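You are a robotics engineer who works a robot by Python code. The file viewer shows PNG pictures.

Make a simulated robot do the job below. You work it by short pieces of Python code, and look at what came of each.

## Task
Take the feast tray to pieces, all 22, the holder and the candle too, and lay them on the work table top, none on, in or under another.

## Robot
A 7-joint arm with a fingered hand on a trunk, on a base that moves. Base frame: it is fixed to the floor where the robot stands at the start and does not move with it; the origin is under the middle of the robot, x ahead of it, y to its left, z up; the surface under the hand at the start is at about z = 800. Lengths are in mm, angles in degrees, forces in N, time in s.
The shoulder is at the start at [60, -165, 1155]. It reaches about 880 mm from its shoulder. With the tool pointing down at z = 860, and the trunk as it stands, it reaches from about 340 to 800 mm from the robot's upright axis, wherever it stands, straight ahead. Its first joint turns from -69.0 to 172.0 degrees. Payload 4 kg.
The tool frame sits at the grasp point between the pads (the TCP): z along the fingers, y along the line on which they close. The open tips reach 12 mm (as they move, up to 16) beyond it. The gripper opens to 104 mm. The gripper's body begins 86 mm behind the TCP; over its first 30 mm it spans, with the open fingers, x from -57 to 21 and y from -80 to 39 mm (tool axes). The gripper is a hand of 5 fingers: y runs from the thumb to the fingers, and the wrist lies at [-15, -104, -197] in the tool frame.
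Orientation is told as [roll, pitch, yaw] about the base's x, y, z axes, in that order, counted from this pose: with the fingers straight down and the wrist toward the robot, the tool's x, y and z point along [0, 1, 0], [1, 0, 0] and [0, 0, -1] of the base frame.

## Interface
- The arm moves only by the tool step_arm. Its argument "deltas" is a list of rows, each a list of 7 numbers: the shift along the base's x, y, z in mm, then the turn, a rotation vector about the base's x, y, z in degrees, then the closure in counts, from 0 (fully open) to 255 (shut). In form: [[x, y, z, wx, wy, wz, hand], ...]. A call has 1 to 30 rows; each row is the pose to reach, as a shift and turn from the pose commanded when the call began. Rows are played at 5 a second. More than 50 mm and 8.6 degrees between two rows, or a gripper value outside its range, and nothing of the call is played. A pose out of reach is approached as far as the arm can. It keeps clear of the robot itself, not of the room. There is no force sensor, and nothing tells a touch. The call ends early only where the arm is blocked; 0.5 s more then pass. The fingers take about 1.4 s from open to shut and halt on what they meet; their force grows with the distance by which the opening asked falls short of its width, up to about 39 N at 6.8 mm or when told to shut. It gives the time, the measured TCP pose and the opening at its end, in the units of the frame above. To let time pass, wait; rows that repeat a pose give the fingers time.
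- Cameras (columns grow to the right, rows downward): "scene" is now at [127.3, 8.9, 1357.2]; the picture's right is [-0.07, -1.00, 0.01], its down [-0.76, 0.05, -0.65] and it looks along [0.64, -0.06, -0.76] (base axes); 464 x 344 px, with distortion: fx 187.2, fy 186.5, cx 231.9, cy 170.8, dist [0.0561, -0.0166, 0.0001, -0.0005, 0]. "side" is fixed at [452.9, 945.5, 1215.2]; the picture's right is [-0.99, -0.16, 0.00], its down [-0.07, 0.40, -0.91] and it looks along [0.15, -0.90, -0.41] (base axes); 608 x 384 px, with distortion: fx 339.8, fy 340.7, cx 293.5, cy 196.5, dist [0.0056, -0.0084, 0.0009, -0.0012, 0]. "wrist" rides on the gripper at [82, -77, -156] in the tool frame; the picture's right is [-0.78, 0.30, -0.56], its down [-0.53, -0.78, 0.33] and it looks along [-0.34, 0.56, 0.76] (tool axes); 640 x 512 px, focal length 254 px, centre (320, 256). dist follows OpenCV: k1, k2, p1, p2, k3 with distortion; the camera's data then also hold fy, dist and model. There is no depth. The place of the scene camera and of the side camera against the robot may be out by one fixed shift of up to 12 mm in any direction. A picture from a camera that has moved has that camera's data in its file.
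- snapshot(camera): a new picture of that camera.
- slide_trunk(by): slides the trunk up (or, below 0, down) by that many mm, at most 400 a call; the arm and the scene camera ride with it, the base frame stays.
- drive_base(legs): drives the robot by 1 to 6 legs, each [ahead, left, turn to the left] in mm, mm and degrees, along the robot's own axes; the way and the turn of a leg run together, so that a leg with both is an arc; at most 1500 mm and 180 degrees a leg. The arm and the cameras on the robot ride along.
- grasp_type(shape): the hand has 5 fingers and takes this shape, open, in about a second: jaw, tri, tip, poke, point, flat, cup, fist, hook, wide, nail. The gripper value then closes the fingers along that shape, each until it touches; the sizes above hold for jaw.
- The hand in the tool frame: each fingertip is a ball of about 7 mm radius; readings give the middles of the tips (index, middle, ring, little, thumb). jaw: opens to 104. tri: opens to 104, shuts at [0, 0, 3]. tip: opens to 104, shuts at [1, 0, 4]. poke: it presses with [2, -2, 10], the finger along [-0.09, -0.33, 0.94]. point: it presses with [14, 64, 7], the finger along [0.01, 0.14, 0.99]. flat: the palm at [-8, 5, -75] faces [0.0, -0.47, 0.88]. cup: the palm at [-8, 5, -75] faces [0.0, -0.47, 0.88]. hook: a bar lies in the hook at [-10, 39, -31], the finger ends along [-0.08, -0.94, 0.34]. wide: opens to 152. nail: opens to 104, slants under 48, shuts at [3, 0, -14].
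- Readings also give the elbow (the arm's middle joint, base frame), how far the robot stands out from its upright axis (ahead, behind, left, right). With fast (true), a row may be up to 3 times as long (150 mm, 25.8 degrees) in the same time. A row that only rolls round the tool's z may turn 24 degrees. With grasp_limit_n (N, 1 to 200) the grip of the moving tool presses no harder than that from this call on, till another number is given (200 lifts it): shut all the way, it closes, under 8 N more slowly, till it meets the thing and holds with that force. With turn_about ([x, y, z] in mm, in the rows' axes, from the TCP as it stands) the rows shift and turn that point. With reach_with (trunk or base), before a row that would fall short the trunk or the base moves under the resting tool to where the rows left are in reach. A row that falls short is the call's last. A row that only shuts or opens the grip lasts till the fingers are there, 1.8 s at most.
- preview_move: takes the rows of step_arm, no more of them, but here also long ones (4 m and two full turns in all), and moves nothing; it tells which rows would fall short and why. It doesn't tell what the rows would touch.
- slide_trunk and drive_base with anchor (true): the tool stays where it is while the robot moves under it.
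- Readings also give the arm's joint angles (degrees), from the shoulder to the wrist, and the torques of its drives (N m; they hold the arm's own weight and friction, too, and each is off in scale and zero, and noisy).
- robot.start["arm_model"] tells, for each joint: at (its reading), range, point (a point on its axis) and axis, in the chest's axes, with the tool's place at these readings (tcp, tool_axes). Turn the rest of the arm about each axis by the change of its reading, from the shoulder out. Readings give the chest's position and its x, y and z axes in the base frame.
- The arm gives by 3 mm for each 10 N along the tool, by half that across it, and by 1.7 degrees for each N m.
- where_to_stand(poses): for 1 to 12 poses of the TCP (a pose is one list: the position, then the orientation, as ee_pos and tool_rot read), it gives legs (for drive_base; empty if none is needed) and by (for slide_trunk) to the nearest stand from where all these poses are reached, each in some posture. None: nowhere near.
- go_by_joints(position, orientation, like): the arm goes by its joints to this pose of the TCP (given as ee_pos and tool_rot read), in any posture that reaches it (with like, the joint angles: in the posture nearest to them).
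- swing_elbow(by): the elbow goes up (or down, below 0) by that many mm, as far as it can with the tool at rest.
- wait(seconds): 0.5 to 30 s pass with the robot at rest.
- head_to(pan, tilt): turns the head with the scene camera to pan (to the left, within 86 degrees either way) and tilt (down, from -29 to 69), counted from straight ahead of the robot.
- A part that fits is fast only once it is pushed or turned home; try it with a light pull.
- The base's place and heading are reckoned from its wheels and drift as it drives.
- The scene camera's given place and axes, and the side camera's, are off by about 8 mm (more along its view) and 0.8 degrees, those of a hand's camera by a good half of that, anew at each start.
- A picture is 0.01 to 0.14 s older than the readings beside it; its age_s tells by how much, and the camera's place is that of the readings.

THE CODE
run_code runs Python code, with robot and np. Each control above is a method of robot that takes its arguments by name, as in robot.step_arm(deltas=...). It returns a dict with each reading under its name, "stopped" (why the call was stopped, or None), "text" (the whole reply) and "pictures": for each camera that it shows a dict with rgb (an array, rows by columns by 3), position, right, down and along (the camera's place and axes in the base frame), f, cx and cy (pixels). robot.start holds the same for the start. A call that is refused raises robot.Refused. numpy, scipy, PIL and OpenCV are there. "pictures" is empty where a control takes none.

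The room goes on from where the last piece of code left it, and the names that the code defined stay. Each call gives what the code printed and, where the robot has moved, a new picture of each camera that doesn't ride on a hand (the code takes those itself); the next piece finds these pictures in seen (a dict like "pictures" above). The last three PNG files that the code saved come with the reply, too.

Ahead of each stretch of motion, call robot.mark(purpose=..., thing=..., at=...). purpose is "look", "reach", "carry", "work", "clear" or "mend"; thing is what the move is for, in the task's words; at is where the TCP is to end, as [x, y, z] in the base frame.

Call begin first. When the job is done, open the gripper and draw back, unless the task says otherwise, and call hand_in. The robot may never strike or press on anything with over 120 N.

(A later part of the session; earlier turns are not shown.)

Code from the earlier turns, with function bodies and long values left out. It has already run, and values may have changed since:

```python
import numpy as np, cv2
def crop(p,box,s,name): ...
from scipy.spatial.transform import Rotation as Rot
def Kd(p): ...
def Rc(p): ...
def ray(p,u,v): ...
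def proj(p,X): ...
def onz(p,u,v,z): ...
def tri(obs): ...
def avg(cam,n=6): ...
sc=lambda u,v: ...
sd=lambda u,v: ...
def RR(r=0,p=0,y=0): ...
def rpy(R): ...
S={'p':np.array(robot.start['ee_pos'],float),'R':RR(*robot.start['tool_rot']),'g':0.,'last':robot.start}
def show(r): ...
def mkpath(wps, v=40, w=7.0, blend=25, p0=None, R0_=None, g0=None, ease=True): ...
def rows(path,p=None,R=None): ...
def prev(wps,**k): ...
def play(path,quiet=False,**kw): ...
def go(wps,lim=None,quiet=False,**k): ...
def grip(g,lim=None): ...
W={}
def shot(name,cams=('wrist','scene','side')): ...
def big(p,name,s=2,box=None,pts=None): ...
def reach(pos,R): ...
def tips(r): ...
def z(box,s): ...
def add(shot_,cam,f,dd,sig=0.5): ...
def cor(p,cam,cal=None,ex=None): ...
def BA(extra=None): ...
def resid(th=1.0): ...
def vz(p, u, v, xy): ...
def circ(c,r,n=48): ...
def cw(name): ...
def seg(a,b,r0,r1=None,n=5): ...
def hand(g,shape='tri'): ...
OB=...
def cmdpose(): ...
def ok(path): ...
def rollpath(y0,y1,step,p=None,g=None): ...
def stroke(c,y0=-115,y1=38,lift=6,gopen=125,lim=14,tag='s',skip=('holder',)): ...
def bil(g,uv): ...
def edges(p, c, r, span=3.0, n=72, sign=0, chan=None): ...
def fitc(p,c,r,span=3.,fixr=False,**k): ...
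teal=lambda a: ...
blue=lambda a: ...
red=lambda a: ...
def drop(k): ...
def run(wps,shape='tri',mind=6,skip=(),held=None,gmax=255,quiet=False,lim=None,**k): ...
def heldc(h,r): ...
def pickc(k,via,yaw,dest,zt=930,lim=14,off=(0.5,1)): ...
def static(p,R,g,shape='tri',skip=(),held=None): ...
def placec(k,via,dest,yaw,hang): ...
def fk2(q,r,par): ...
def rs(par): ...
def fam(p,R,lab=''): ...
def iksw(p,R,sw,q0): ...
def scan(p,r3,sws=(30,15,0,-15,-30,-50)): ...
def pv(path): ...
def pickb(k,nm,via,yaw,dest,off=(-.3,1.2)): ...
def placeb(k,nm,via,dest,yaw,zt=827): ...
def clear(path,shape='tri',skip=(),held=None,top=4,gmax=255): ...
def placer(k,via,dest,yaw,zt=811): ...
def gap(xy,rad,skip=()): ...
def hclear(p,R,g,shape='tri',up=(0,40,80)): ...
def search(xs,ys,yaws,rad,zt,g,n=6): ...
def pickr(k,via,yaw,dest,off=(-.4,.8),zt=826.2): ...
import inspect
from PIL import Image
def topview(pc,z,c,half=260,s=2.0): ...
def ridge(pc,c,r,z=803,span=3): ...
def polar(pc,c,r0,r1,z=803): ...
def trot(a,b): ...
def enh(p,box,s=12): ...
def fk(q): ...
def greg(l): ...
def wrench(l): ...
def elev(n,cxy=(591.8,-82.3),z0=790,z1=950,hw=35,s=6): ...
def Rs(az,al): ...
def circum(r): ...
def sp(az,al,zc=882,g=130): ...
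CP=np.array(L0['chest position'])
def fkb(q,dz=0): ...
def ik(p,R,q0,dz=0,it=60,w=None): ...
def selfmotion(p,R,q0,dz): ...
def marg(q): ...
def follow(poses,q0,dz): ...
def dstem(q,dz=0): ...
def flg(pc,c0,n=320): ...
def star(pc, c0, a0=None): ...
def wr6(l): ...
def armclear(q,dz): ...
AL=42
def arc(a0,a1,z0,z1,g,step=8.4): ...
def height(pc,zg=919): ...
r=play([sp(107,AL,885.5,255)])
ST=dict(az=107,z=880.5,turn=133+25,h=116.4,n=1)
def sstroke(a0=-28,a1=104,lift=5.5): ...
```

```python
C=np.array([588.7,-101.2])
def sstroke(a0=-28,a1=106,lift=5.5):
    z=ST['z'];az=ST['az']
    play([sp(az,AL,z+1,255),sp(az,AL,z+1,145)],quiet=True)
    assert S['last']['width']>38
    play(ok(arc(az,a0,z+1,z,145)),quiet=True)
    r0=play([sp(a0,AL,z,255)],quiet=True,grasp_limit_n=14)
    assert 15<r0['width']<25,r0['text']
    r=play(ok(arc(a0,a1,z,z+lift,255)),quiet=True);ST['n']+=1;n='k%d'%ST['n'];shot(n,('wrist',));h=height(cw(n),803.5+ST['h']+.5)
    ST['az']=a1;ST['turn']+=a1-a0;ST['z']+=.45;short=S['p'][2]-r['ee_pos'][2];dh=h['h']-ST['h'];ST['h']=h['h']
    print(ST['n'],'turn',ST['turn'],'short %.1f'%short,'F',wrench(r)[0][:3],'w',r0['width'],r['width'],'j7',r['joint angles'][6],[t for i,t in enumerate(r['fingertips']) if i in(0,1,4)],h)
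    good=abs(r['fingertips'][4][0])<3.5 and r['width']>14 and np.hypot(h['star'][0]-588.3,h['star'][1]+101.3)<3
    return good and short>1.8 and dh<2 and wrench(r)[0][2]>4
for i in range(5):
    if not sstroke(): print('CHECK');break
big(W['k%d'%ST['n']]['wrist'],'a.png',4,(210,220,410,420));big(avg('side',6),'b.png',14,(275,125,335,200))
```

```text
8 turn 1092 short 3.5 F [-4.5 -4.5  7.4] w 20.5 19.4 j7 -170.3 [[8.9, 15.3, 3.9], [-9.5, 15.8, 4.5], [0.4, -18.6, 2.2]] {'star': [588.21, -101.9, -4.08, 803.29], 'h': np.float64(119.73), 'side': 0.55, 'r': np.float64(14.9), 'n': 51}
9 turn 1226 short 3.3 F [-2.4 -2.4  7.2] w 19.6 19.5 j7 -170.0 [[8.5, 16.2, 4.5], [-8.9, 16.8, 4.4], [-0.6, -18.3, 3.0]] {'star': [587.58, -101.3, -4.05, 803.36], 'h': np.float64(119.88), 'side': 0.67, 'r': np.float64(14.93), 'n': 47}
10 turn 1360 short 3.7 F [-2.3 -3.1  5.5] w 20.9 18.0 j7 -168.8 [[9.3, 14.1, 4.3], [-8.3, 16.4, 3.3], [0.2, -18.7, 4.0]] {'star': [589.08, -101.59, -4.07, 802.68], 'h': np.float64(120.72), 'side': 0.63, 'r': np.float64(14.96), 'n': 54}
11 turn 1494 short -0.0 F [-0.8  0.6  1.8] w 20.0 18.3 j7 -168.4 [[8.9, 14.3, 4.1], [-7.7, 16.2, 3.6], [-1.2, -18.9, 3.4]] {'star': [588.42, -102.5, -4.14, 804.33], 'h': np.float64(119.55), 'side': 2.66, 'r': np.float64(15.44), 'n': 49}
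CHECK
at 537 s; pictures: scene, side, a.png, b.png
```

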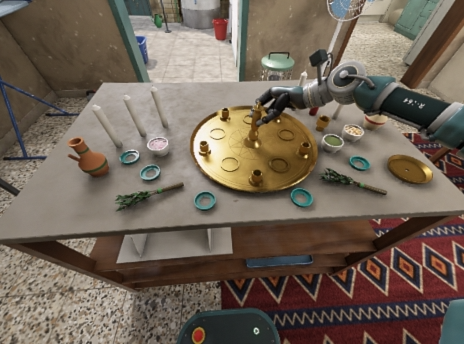

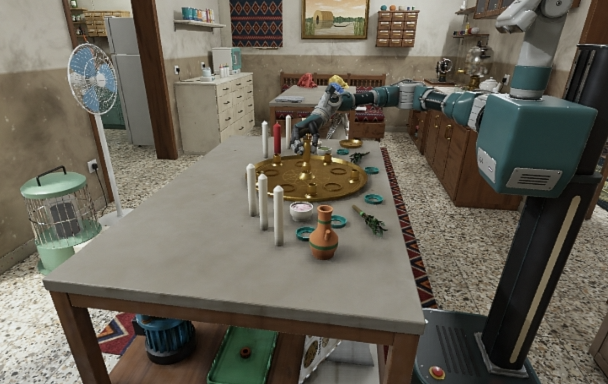

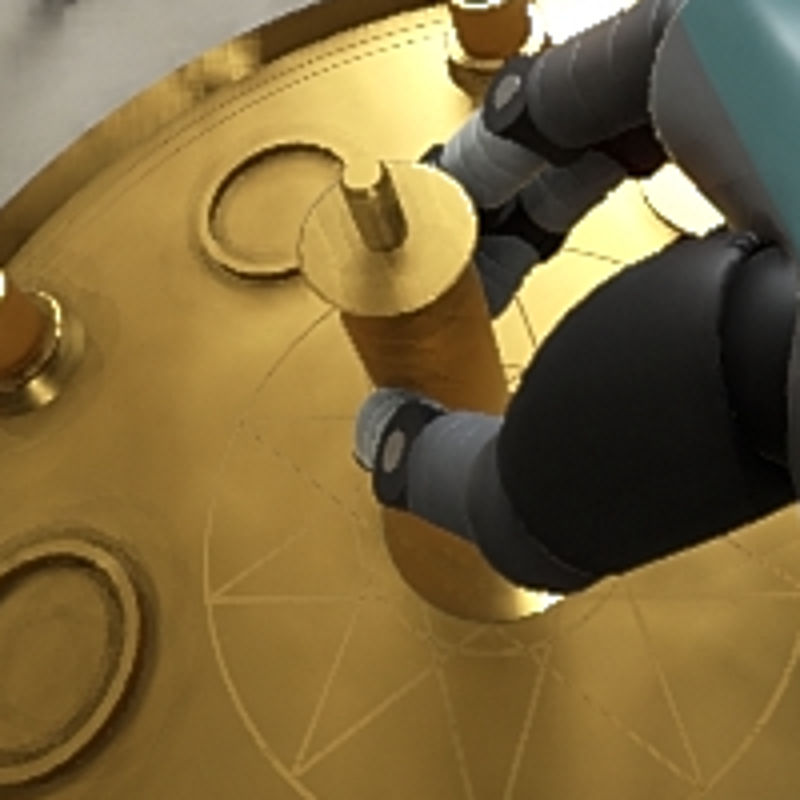

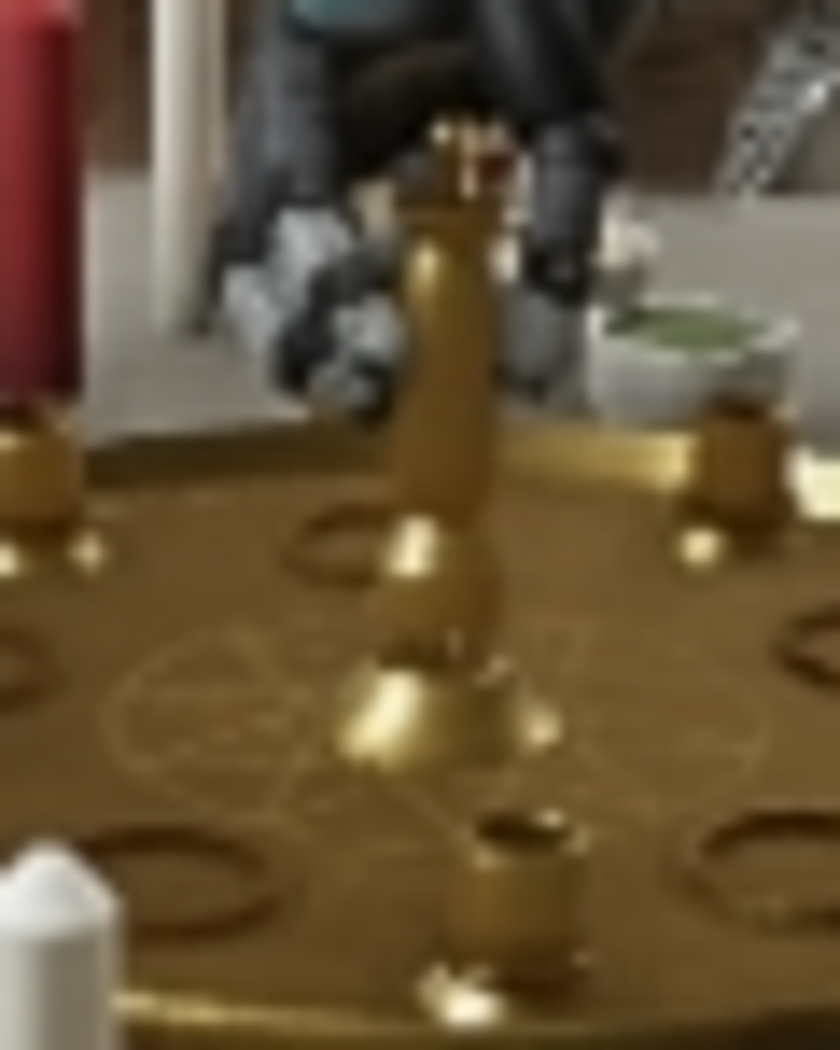

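```python
robot.mark(purpose='carry',thing='stem',at=[560,-545,815])
p=S['p'].copy()
r=go([(p+[0,0,14],None,None,7),(p+[0,0,40],None,None,16)]);print(r['fingertips'],wrench(r)[0]);shot('up')
SD=avg('side',8);SC=avg('scene',8)
im=Image.new('RGB',(1680,1190));im.paste(big(SD,None,14,(275,115,335,200)),(0,0));im.paste(big(SC,None,14,(228,80,288,165)),(840,0));im.save('b.png')
big(W['up']['wrist'],'a.png',4,(210,220,410,420))
```

```text
t 538.3 pos [589.7, -104.3, 932.6] rot [47.8, -0.1, 16.2] w 18.3 stop None | cmd [ 589.4 -103.7  932.7] [48.  0. 16.]
  q [96.7, 57.5, -94.4, 88.7, -48.7, 44.0, -164.3] tq [11.75, -1.36, 10.39, -0.52, 0.87, -1.09, 0.05] elbow [258.6, -442.1, 1033.9]
[[8.5, 15.1, 3.6], [-7.7, 14.7, 4.2], [-24.6, -4.4, -65.0], [-37.3, -6.5, -70.6], [0.1, -18.8, 2.5]] [ 0.8  0.8  2.2 -0.1  0.1  0.1]
at 538 s; pictures: scene, side, b.png, a.png
```

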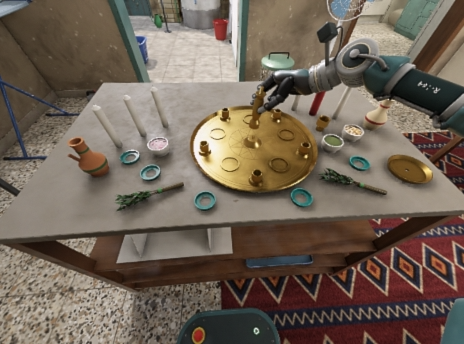

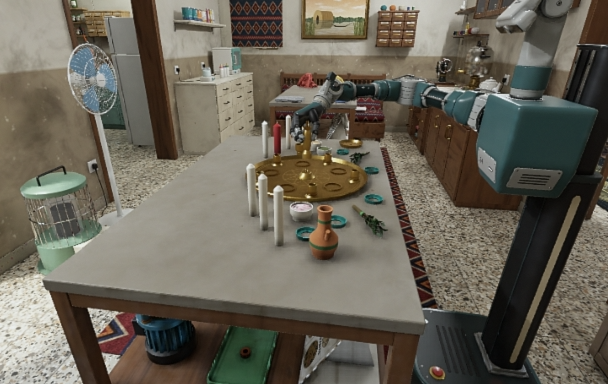

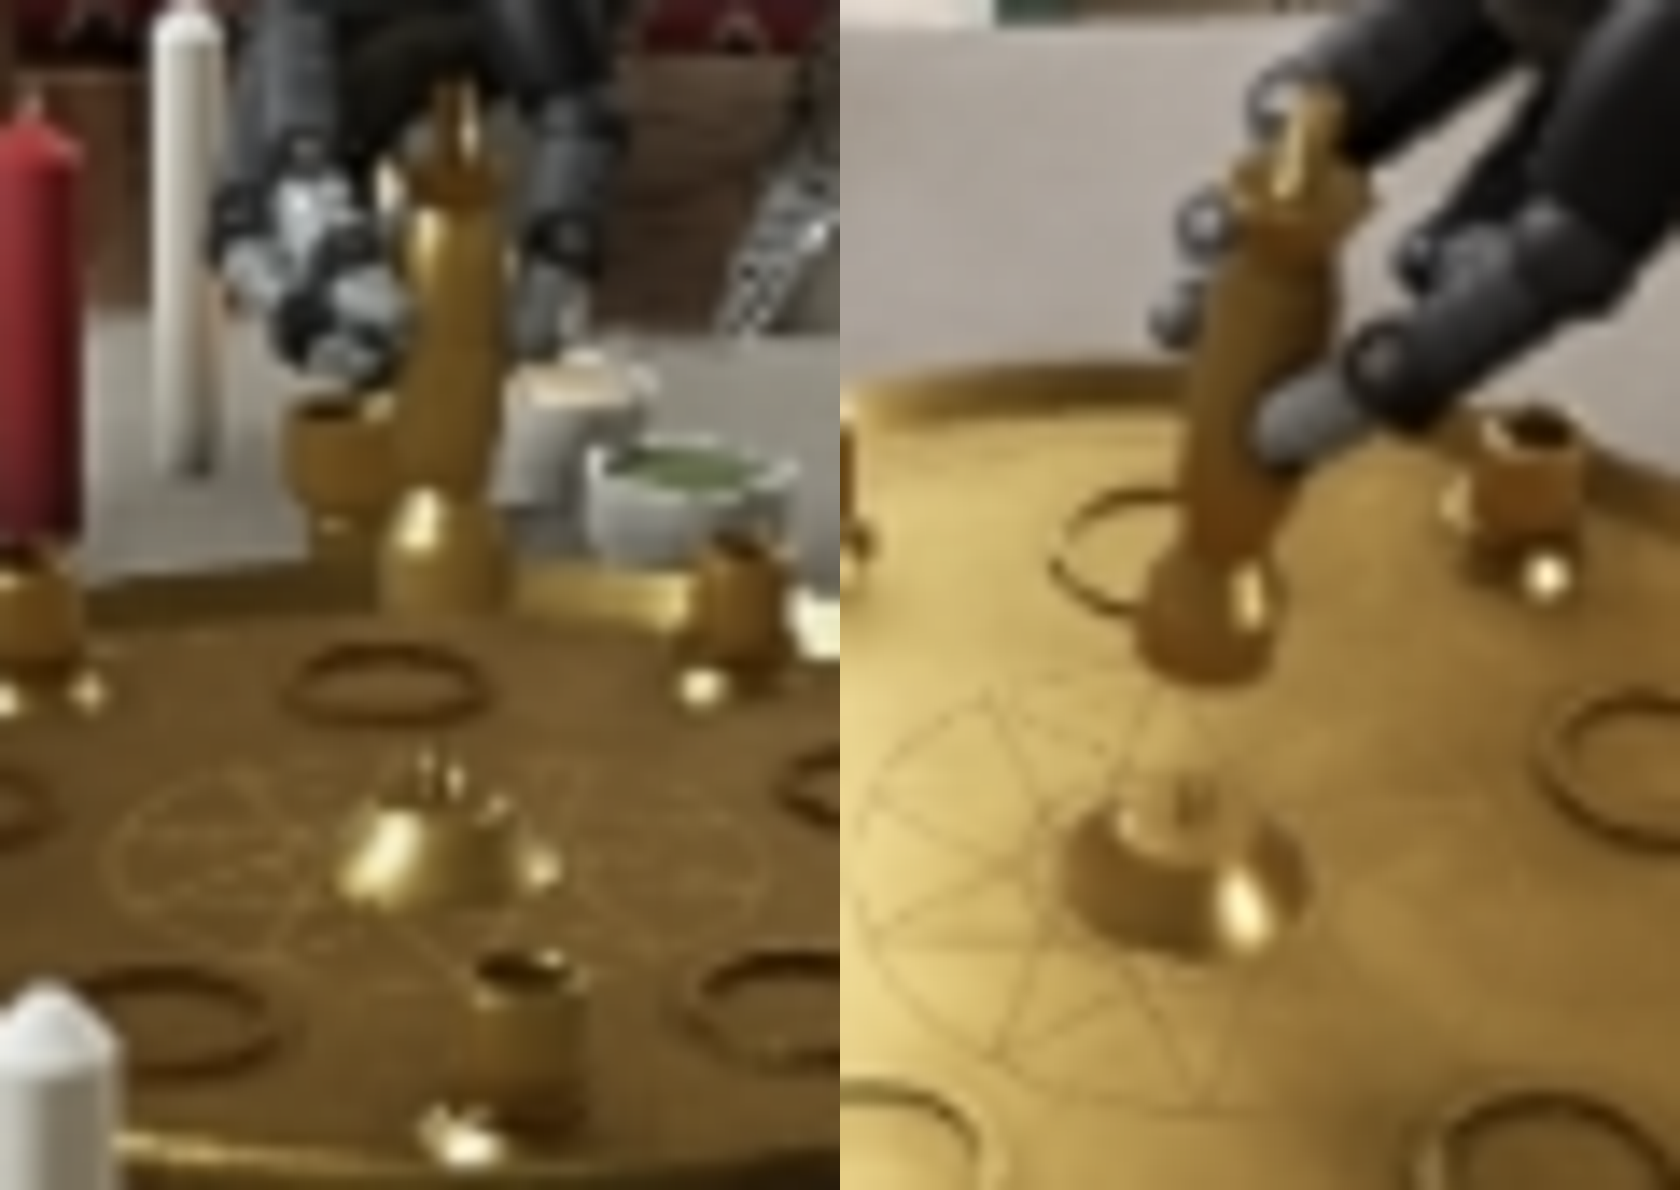

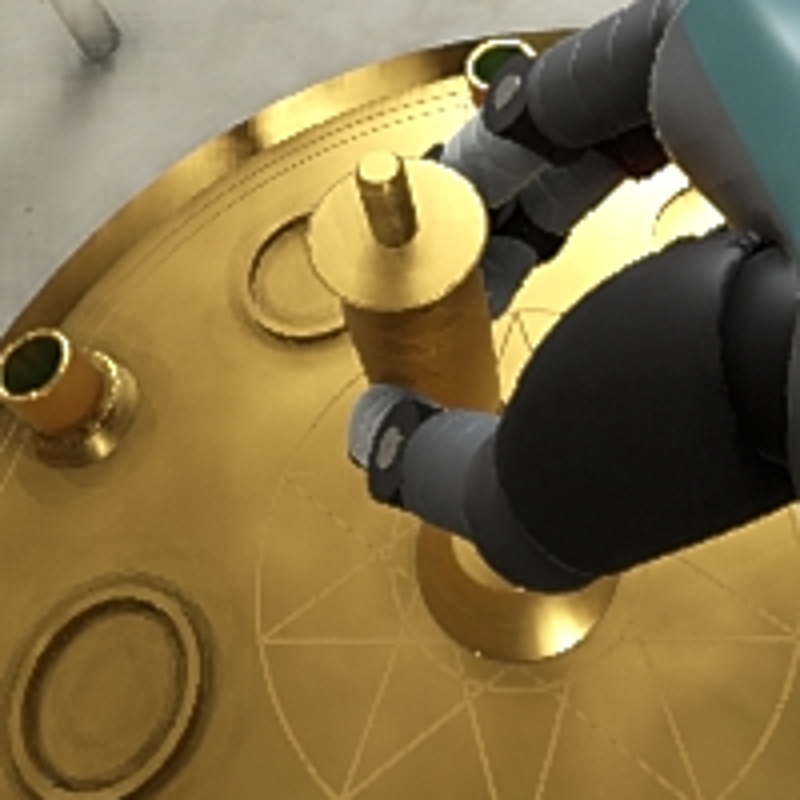

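```python
PU=cor(avg('wrist',6),'wrist');SDc=cor(SD,'side');SCc=cor(SC,'scene')
print(star(PU,(588.4,-102)))
f=fitc(PU,(586,-108,968),14.8,5);print(f)
o=np.array(PU['position']);F3=o+(f[0]-o)*14.85/f[1];print('flange',F3)
PROF=[(0,14.75),(10,14.75),(24,9),(40,12.75),(79,12.75),(90,9),(101,14.8),(101,3.7),(118,3.7)]
def sil(pc,foot,u):
    o=np.array(pc['position']);e=np.cross(u,foot-o);e/=np.linalg.norm(e);f2=np.cross(u,e);P=[]
    for (s0,r0),(s1,r1) in zip(PROF,PROF[1:]):
        for k in np.linspace(0,1,5):
            for sg in(1,-1):P.append(foot+u*(s0+(s1-s0)*k)+sg*e*(r0+(r1-r0)*k))
    for s,r in ((0,14.75),(101,14.8),(118,3.7)):
        for a in np.linspace(0,6.28,24):P.append(foot+u*s+r*(e*np.cos(a)+f2*np.sin(a)))
    return np.array(P)
def showfit(foot,u):
    boss=np.r_[circ((588.4,-102,803),29),circ((588.4,-102,818),16)]
    im=Image.new('RGB',(1800,1020))
    im.paste(big(SDc,None,12,(282,115,332,200),np.r_[sil(SDc,foot,u),boss]),(0,0));im.paste(big(SCc,None,12,(232,80,282,165),np.r_[sil(SCc,foot,u),boss]),(600,0))
    im.paste(big(PU,None,7,(270,240,356,386),sil(PU,foot,u)),(1200,0));im.save('a.png')
G=np.array(S['last']['ee_pos'])+S['R']@np.array([0,-1.8,3.5]);u=F3-G;print(G,np.linalg.norm(u));u/=np.linalg.norm(u);print(u)
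showfit(F3-101*u,u)
```

```text
(array([ 587.8, -101.7,   -4.1,  803.7]), np.float64(-28.6))
(array([ 589.5, -107.4,  968. ]), np.float64(14.766146184849012), 48)
flange [ 589.8 -106.9  967.2]
[ 587.3 -102.3  930.3] 37.373487048361746
[ 0.1 -0.1  1. ]
at 538 s; pictures: a.png
```

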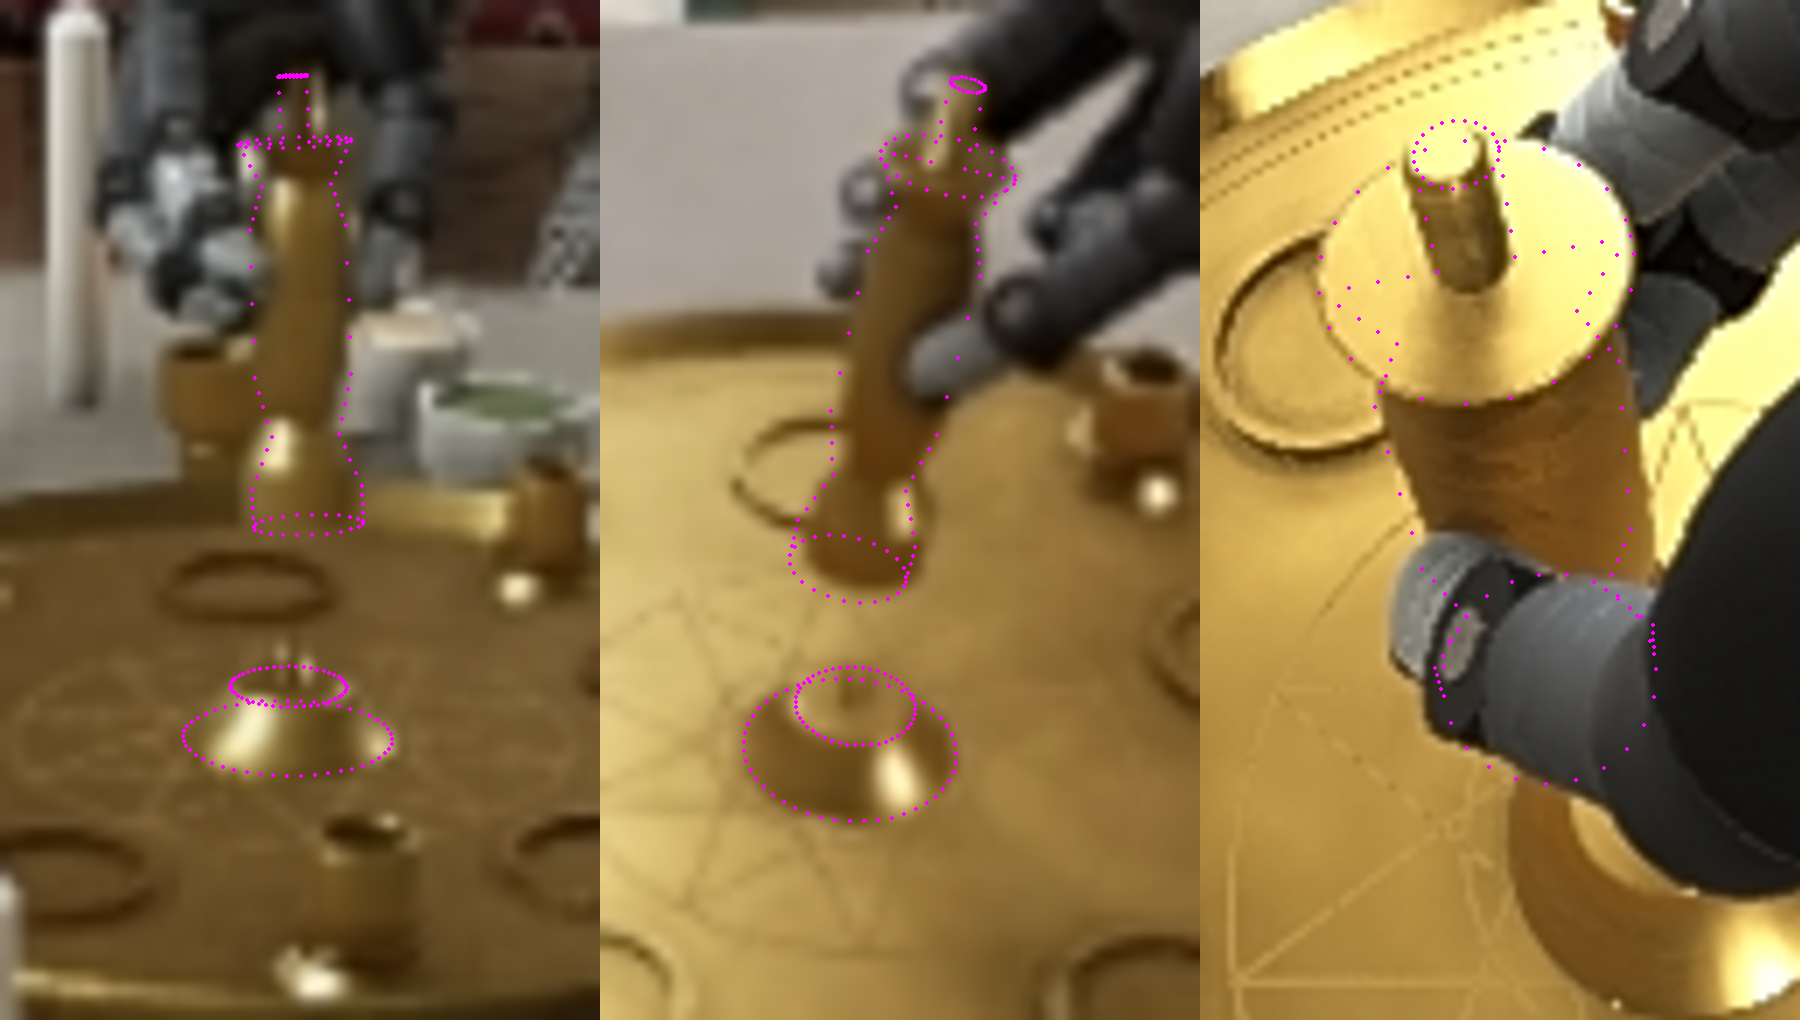

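```python
foot=np.array([586.0,-97.6,868.0]);top=np.array([587.6,-106.9,967.3]);u=(top-foot)/np.linalg.norm(top-foot);showfit(top-100*u,u)
foot=top-100*u
Rm=RR(*S['last']['tool_rot']);pm=np.array(S['last']['ee_pos'])
ft=Rm.T@(foot-pm);ut=Rm.T@u;print('tool frame foot',ft,'axis',ut.round(3).tolist())
ax=np.cross(u,[0,0,1]);Rup=Rot.from_rotvec(ax/np.linalg.norm(ax)*np.arccos(u[2])).as_matrix()@Rm
def pl(xy,az,zf): R=Rot.from_euler('z',az-106,degrees=True).as_matrix()@Rup;return (np.r_[xy,zf]-R@ft,R,255)
drop('stem','stud');OB['stemf']=(588.4,-102,800,826,29)
for xy in ((835,-100),(845,-100),(825,-20),(815,-200)):
  for az in (10,25,40,55,70):
    q=pl(xy,az,800);path=mkpath([(pl(xy,az,865)[0],q[1],None),(q[0],None,None,20)])
    idx=np.linspace(0,len(path)-1,min(30,len(path))).round().astype(int)
    print(xy,az,robot.preview_move(deltas=rows([path[i] for i in idx]))['text'].split('\n')[0][:110])
```

```text
tool frame foot [-43.   -1.8  49.1] axis [0.674, -0.009, -0.738]
Traceback (most recent call last):
  File "code133", line 7, in <module>
    drop('stem','stud');OB['stemf']=(588.4,-102,800,826,29)
    ~~~~^^^^^^^^^^^^^^^
TypeError: drop() takes 1 positional argument but 2 were given
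at 538 s; pictures: a.png
```

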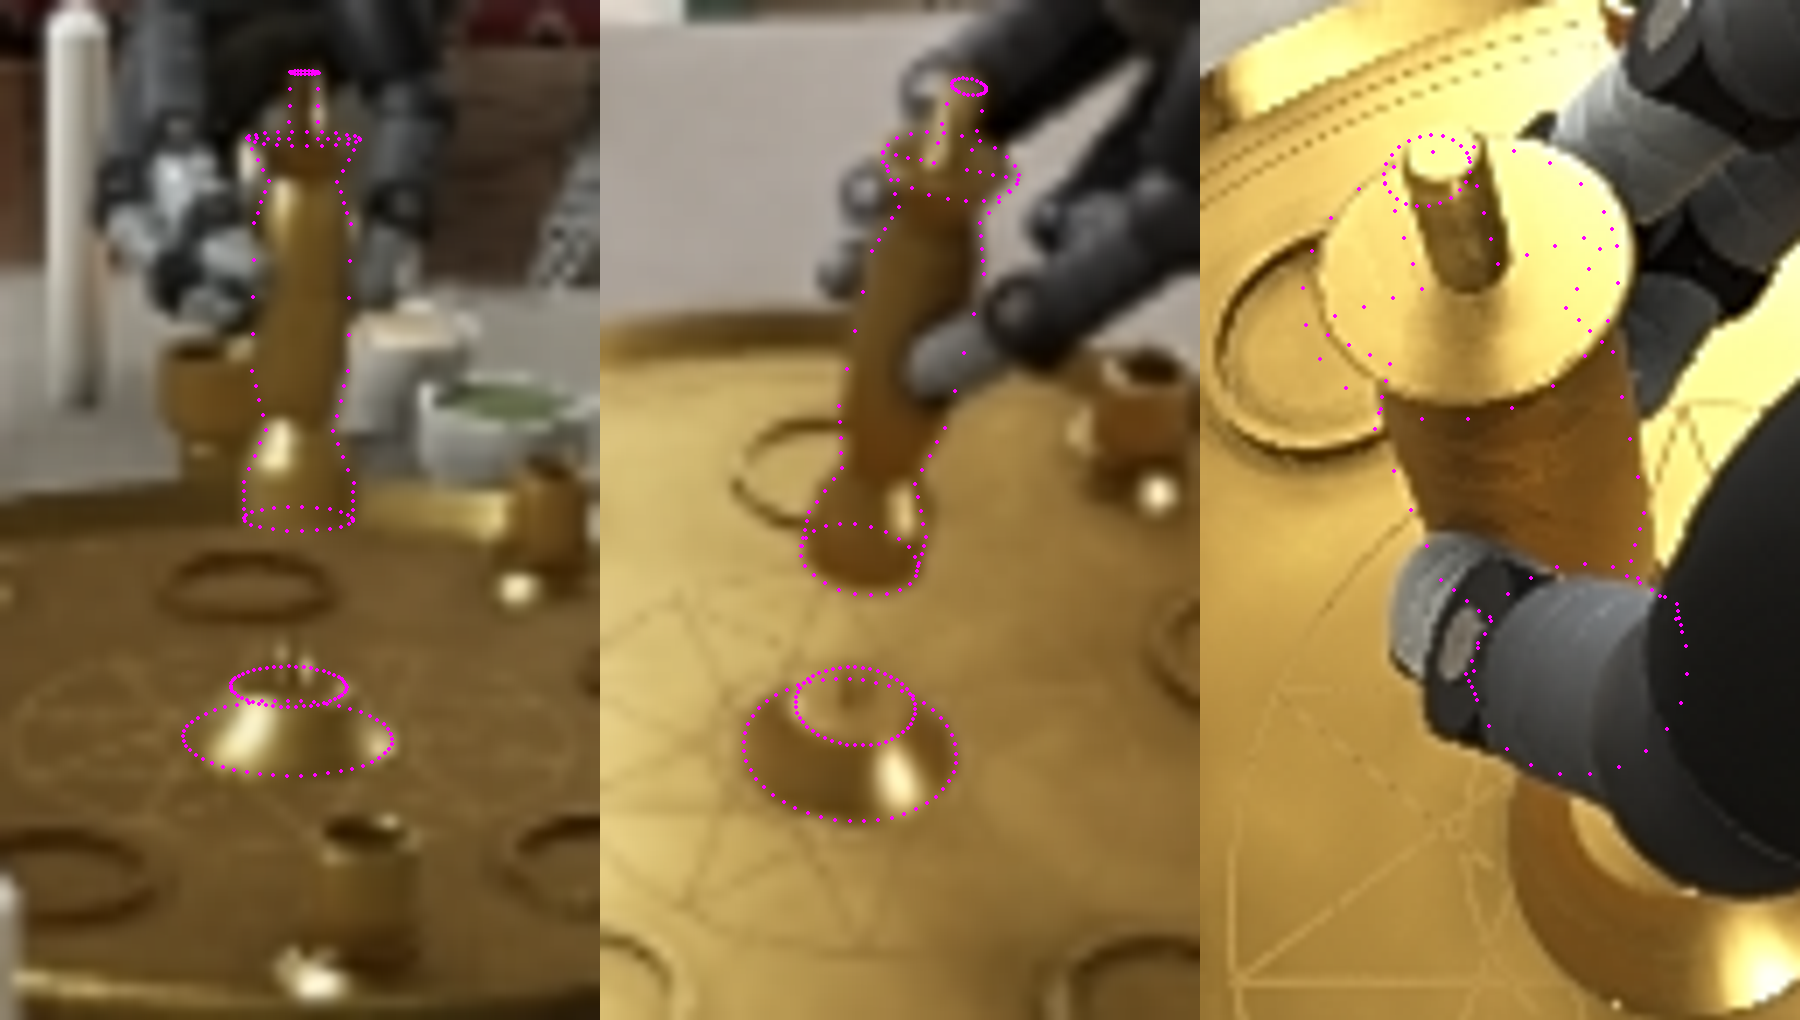

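```python
OB.pop('stem');OB.pop('stud');OB['stemf']=(588.4,-102,800,826,29)
for xy in ((835,-100),(845,-100),(825,-20),(815,-200)):
  for az in (10,25,40,55,70):
    q=pl(xy,az,800);path=mkpath([(pl(xy,az,865)[0],q[1],None),(q[0],None,None,20)])
    idx=np.linspace(0,len(path)-1,min(30,len(path))).round().astype(int)
    print(xy,az,robot.preview_move(deltas=rows([path[i] for i in idx]))['text'].split('\n')[0][:110])
```

```text
(835, -100) 10 every row is in reach
(835, -100) 25 every row is in reach
(835, -100) 40 every row is in reach
(835, -100) 55 every row is in reach
(835, -100) 70 every row is in reach
(845, -100) 10 every row is in reach
(845, -100) 25 every row is in reach
(845, -100) 40 every row is in reach
(845, -100) 55 every row is in reach
(845, -100) 70 every row is in reach
(825, -20) 10 every row is in reach
(825, -20) 25 every row is in reach
(825, -20) 40 every row is in reach
(825, -20) 55 every row is in reach
(825, -20) 70 every row is in reach
(815, -200) 10 every row is in reach
(815, -200) 25 every row is in reach
(815, -200) 40 every row is in reach
(815, -200) 55 every row is in reach
(815, -200) 70 every row is in reach
at 538 s; pictures: scene, side
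```

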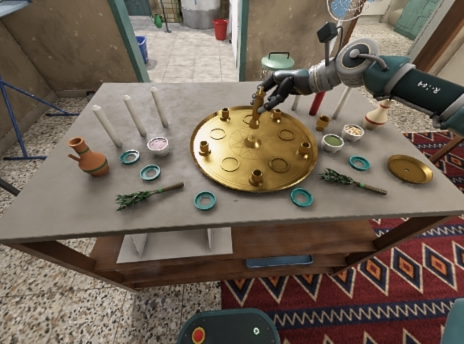

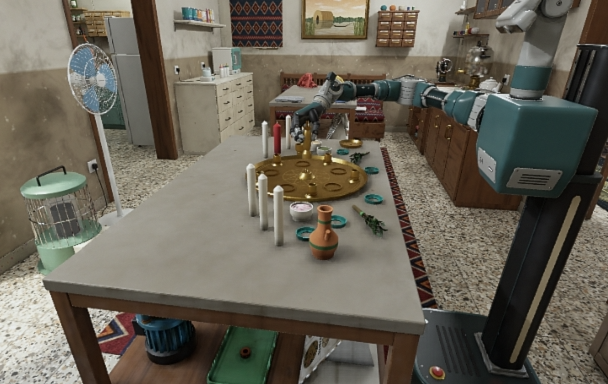

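```python
XY=(838,-60);AZ=45
robot.mark(purpose='carry',thing='stem',at=list(pl(XY,AZ,800)[0]))
q=pl(XY,AZ,810)
path=mkpath([(pl((822,-63),AZ,866)[0],q[1],None),(q[0],None,None,22)],v=36,w=7.5)
held=np.array([[*(ft+ut*s),15] for s in (10,30,50,70,90,105)])
print(clear(ok(path),held=held,gmax=195,skip=('table',)))
dz=S['last']['chest position'][2]-CP[2]
o=follow(path,S['last']['joint angles'],dz);ac=[armclear(x[0],dz) for x in o];print(ac,[round(x[1],3) for x in o])
assert min(a[0] for a in ac)>25
r=play(path);print(r['fingertips']);shot('pl0')
PU=cor(avg('wrist',4),'wrist');SDc=cor(avg('side',8),'side');SCc=cor(avg('scene',8),'scene')
def showfit(foot,u):
    im=Image.new('RGB',(1800,1020))
    for i,pc in enumerate((SDc,SCc)):
        c_=proj(pc,[foot+u*55])[0];im.paste(big(pc,None,14,(c_[0]-21,c_[1]-36,c_[0]+21,c_[1]+36),sil(pc,foot,u)),(600*i,0))
    im.paste(big(PU,None,7,(270,240,356,386),sil(PU,foot,u)),(1200,0));im.save('a.png')
Rm=RR(*r['tool_rot']);pm=np.array(r['ee_pos']);showfit(pm+Rm@ft,Rm@ut);print(pm+Rm@ft,(Rm@ut).round(3).tolist())
```

```text
clear [('stemf', (36.6, 1, [-36.0, -2.0, 42.0])), ('tray', (40.2, 11, [-36.0, -2.0, 42.0])), ('postFL', (41.1, 5, [-36.0, -2.0, 42.0])), ('cFR', (94.8, 5, [-42.0, 24.0, -99.0]))]
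   rim 31.3
33.30817247010392
[(149, 'lyW3'), (149, 'lyW3'), (152, 'lyW3'), (155, 'lyW3'), (156, 'lyW3'), (156, 'lyW3'), (155, 'lyW3'), (154, 'lyW3'), (153, 'lyW4'), (143, 'lyW4'), (132, 'lyW5'), (127, 'lyW5')] [np.float64(0.0), np.float64(0.0), np.float64(0.0), np.float64(0.0), np.float64(0.0), np.float64(0.0), np.float64(0.0), np.float64(0.0), np.float64(0.0), np.float64(0.0), np.float64(0.0), np.float64(0.0)]
t 541.9 pos [838.7, -64.1, 874.5] rot [42.5, 0.1, -44.8] w 17.2 stop None | cmd [838.7 -62.6 875.2] [ 42.4   0.5 -44.8]
  q [102.6, 14.8, -124.1, 50.5, -105.5, 34.9, -63.4] tq [16.7, -0.43, 5.63, -3.12, -0.53, -0.79, 0.07] elbow [387.3, -234.9, 1073.3]
[[9.0, 14.0, 3.7], [-7.7, 14.7, 4.2], [-24.2, -4.4, -64.7], [-37.3, -6.5, -70.6], [0.1, -18.8, 2.5]]
[838.4 -61.7 809.2] [-0.006, 0.004, 1.0]
at 542 s; pictures: scene, side, a.png
```

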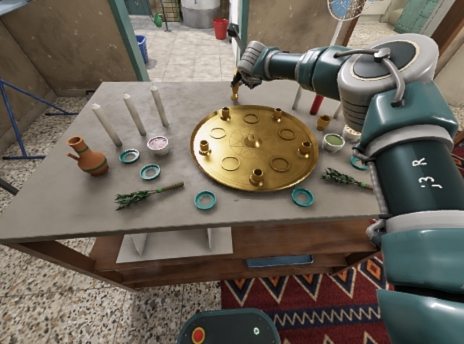

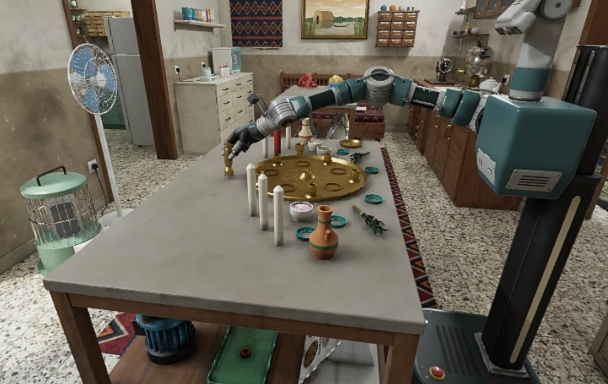

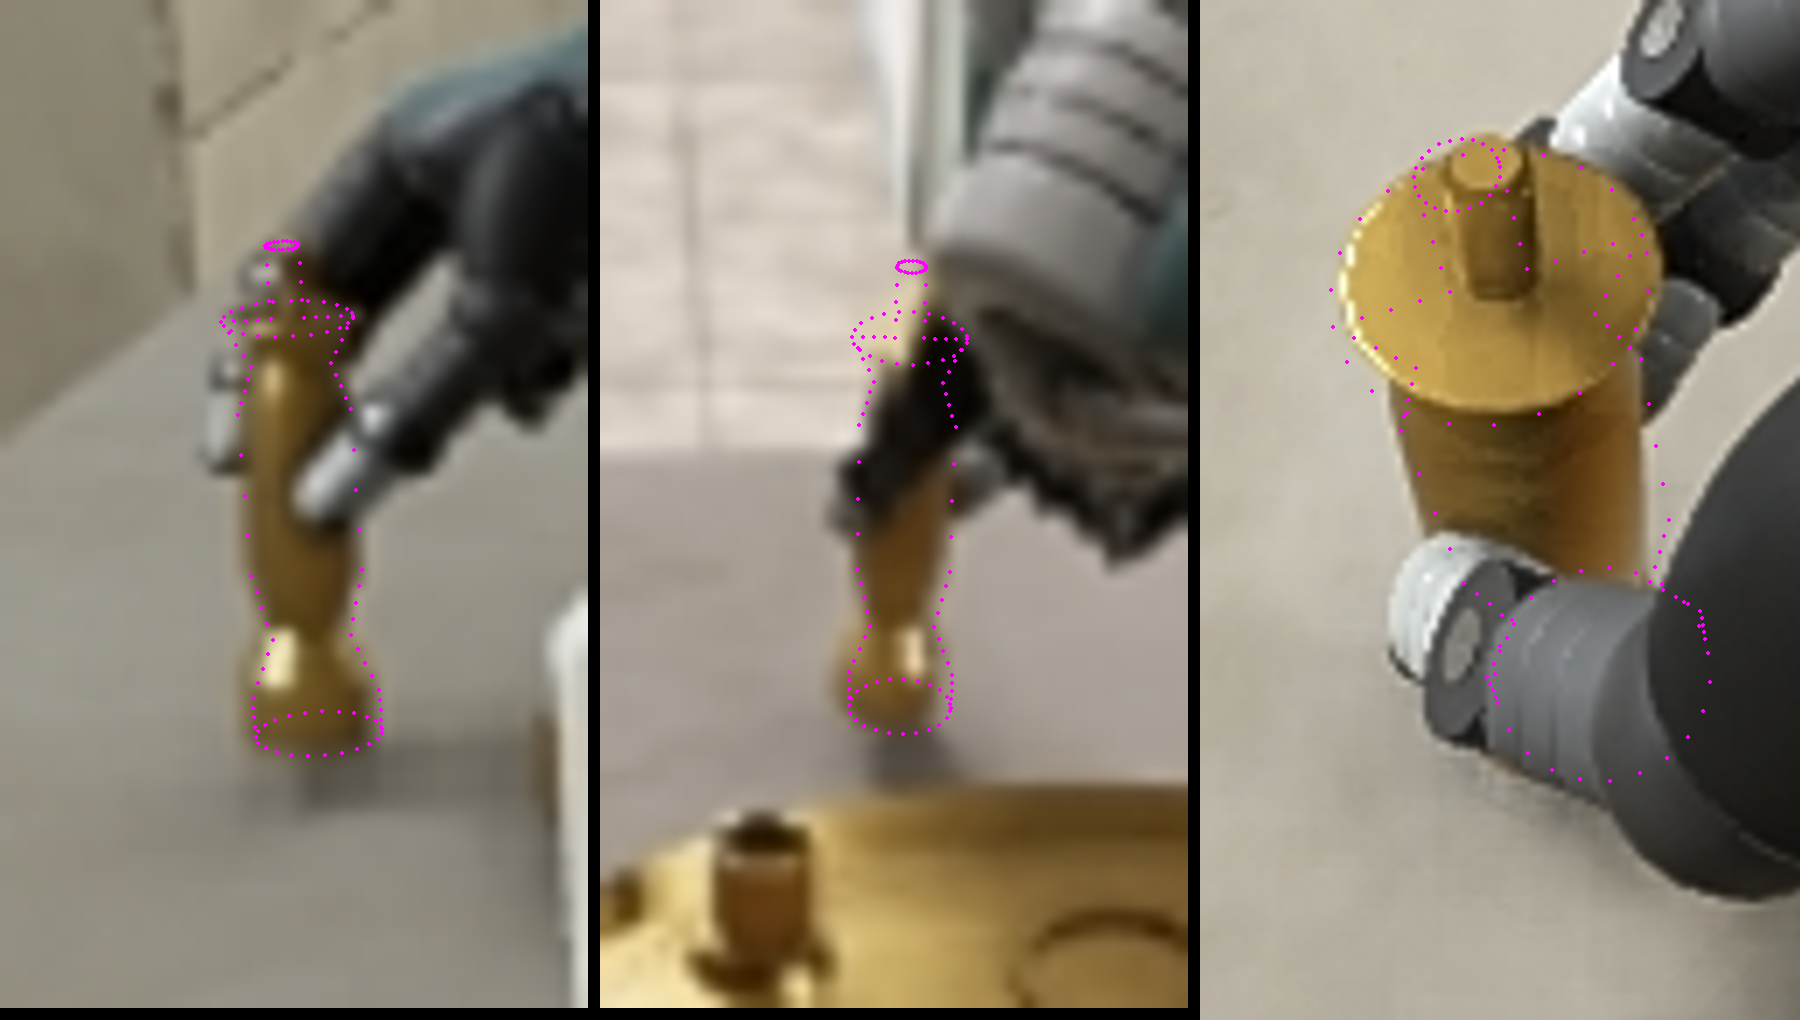

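```python
foot=pm+Rm@ft+np.array([2.6,3.2,0]);u=Rm@ut+np.array([-.040,-.042,0]);u/=np.linalg.norm(u)
ft=Rm.T@(foot-pm);ut=Rm.T@u
ax=np.cross(u,[0,0,1]);R2=Rot.from_rotvec(ax/np.linalg.norm(ax)*np.arccos(u[2])).as_matrix()@S['R']
tgt=np.r_[839.5,-58.5,798.8]-R2@ft;print(tgt,S['p'])
path=ok([(tgt+[0,0,6.5],R2,255),(tgt+[0,0,2.5],R2,255),(tgt,R2,255)])
r=play(path);print(r['fingertips'],wrench(r)[0]);shot('pl1')
PU=cor(avg('wrist',4),'wrist');SDc=cor(avg('side',8),'side');SCc=cor(avg('scene',8),'scene')
Rm=RR(*r['tool_rot']);pm=np.array(r['ee_pos']);f_=pm+Rm@ft;print(f_);showfit(np.r_[f_[:2],800],np.array([0,0,1.]))
```

```text
[840.6 -61.8 864.2] [838.7 -62.6 875.2]
t 542.7 pos [840.8, -62.8, 864.4] rot [39.1, 0.4, -44.8] w 17.2 stop None | cmd [840.6 -61.8 864.2] [ 39.    0.8 -44.9]
  q [101.0, 12.5, -123.0, 45.9, -101.1, 37.6, -70.4] tq [16.4, 0.29, 4.58, -2.74, -0.48, -0.8, 0.05] elbow [391.5, -222.8, 1068.7]
[[9.0, 14.0, 3.7], [-7.7, 14.7, 4.2], [-24.2, -4.4, -64.7], [-37.3, -6.5, -70.6], [0.1, -18.8, 2.5]] [ 0.1  0.3  0.7 -0.  -0.1 -0.1]
[840.1 -59.7 798.9]
at 543 s; pictures: scene, side, a.png
```

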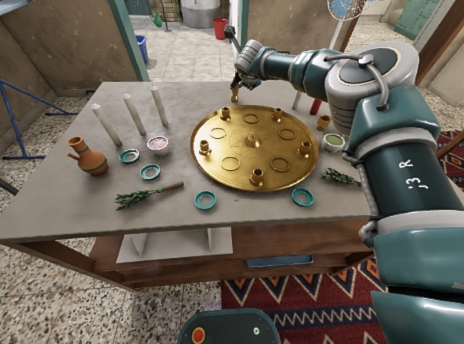

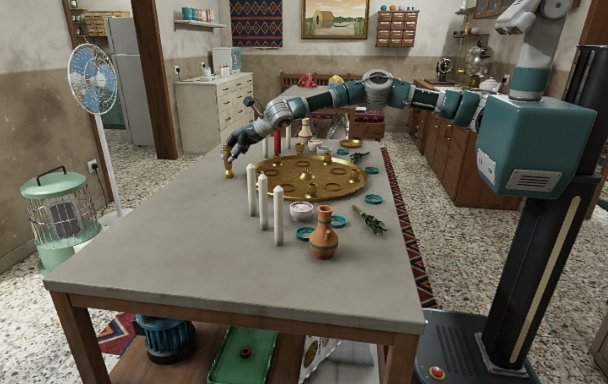

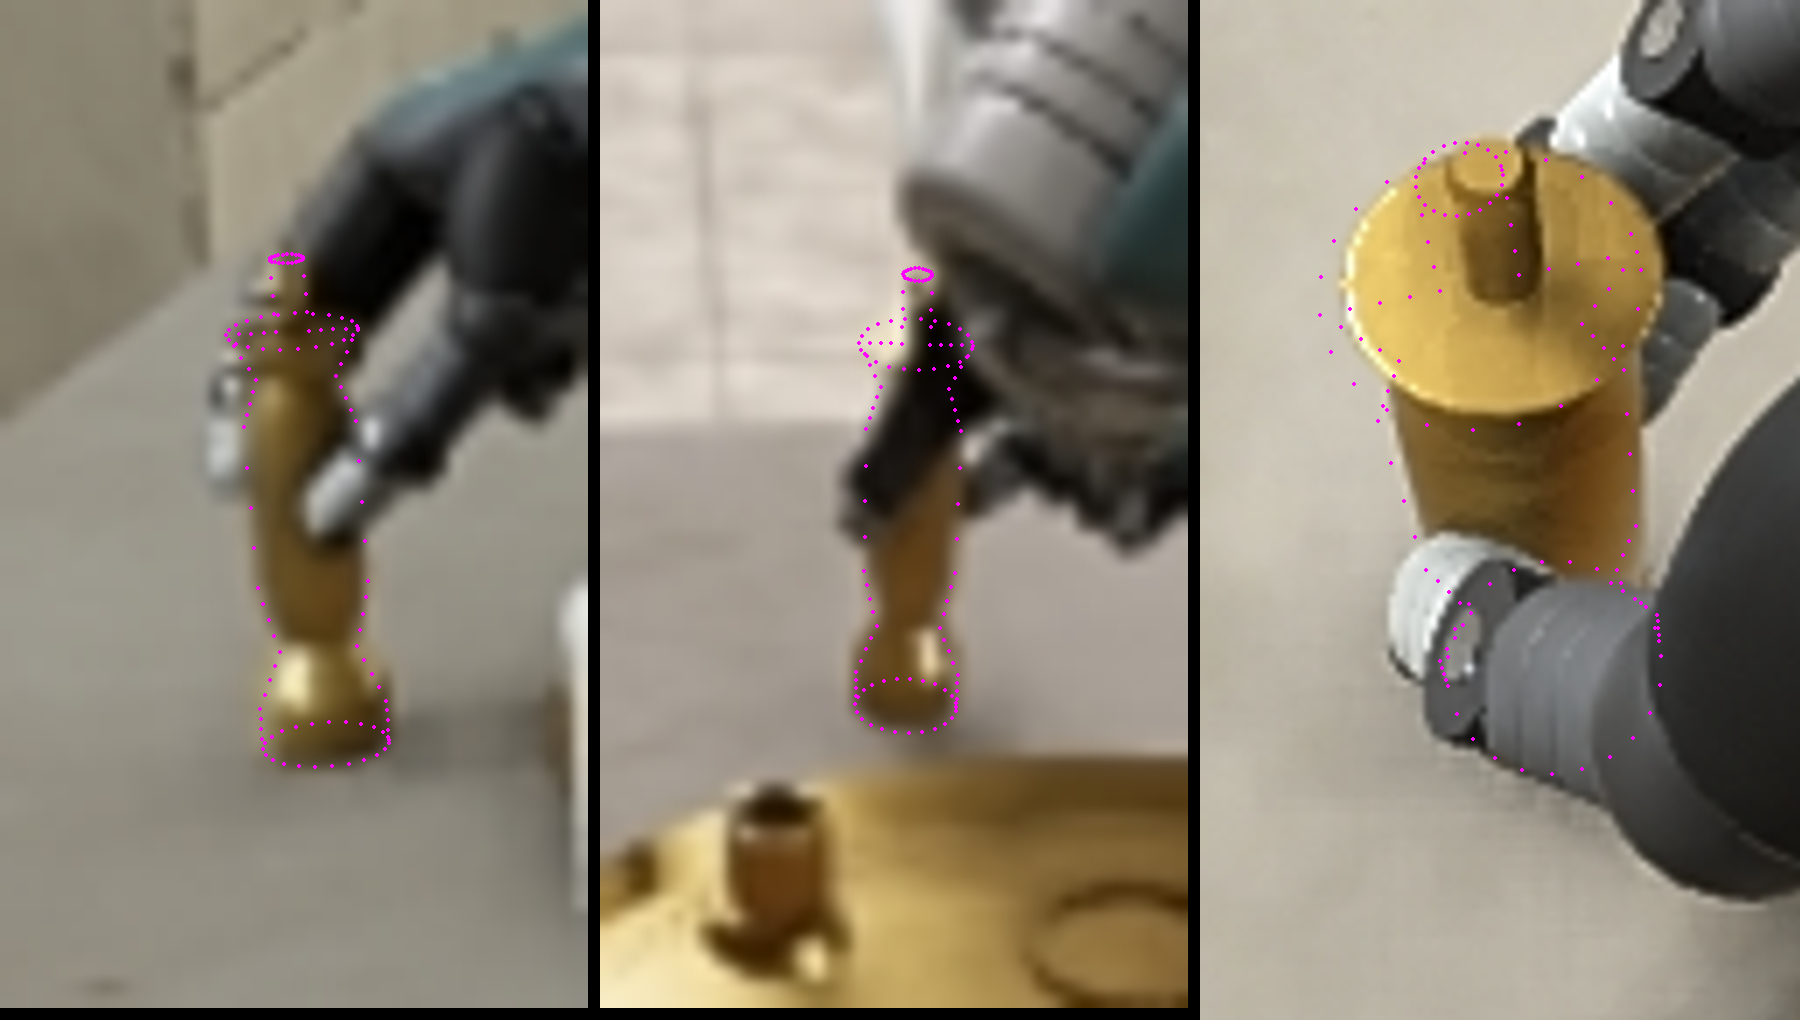

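```python
p=S['p']-[0,0,1.3];R=S['R']
robot.mark(purpose='clear',thing='stem',at=[620,-200,1080])
r=play([(p,R,255),(p,R,205),(p,R,192),(p,R,175),(p,R,150),(p,R,100)]);print(r['fingertips'])
PU=cor(avg('wrist',4),'wrist');SDc=cor(avg('side',8),'side');SCc=cor(avg('scene',8),'scene')
print(fitc(PU,(841,-60,900),14.8,4));showfit(np.array([840.5,-60,800]),np.array([0,0,1.]))
```

```text
t 545.5 pos [840.6, -63.6, 864.2] rot [39.1, 0.4, -44.8] w 61.9 stop None | cmd [840.6 -61.8 862.9] [ 39.    0.8 -44.9]
  q [100.8, 12.4, -123.0, 45.6, -101.1, 37.4, -70.5] tq [15.39, 0.03, 4.75, -2.49, -0.37, -0.66, 0.0] elbow [391.0, -222.3, 1062.3]
[[8.1, 39.1, 4.5], [-8.3, 38.7, 3.5], [-24.7, -6.8, -55.6], [-35.9, -8.1, -62.5], [0.2, -39.5, 3.4]]
(array([839.9, -59.4, 900. ]), np.float64(14.636187592686257), 59)
at 545 s; pictures: scene, side, a.png
```

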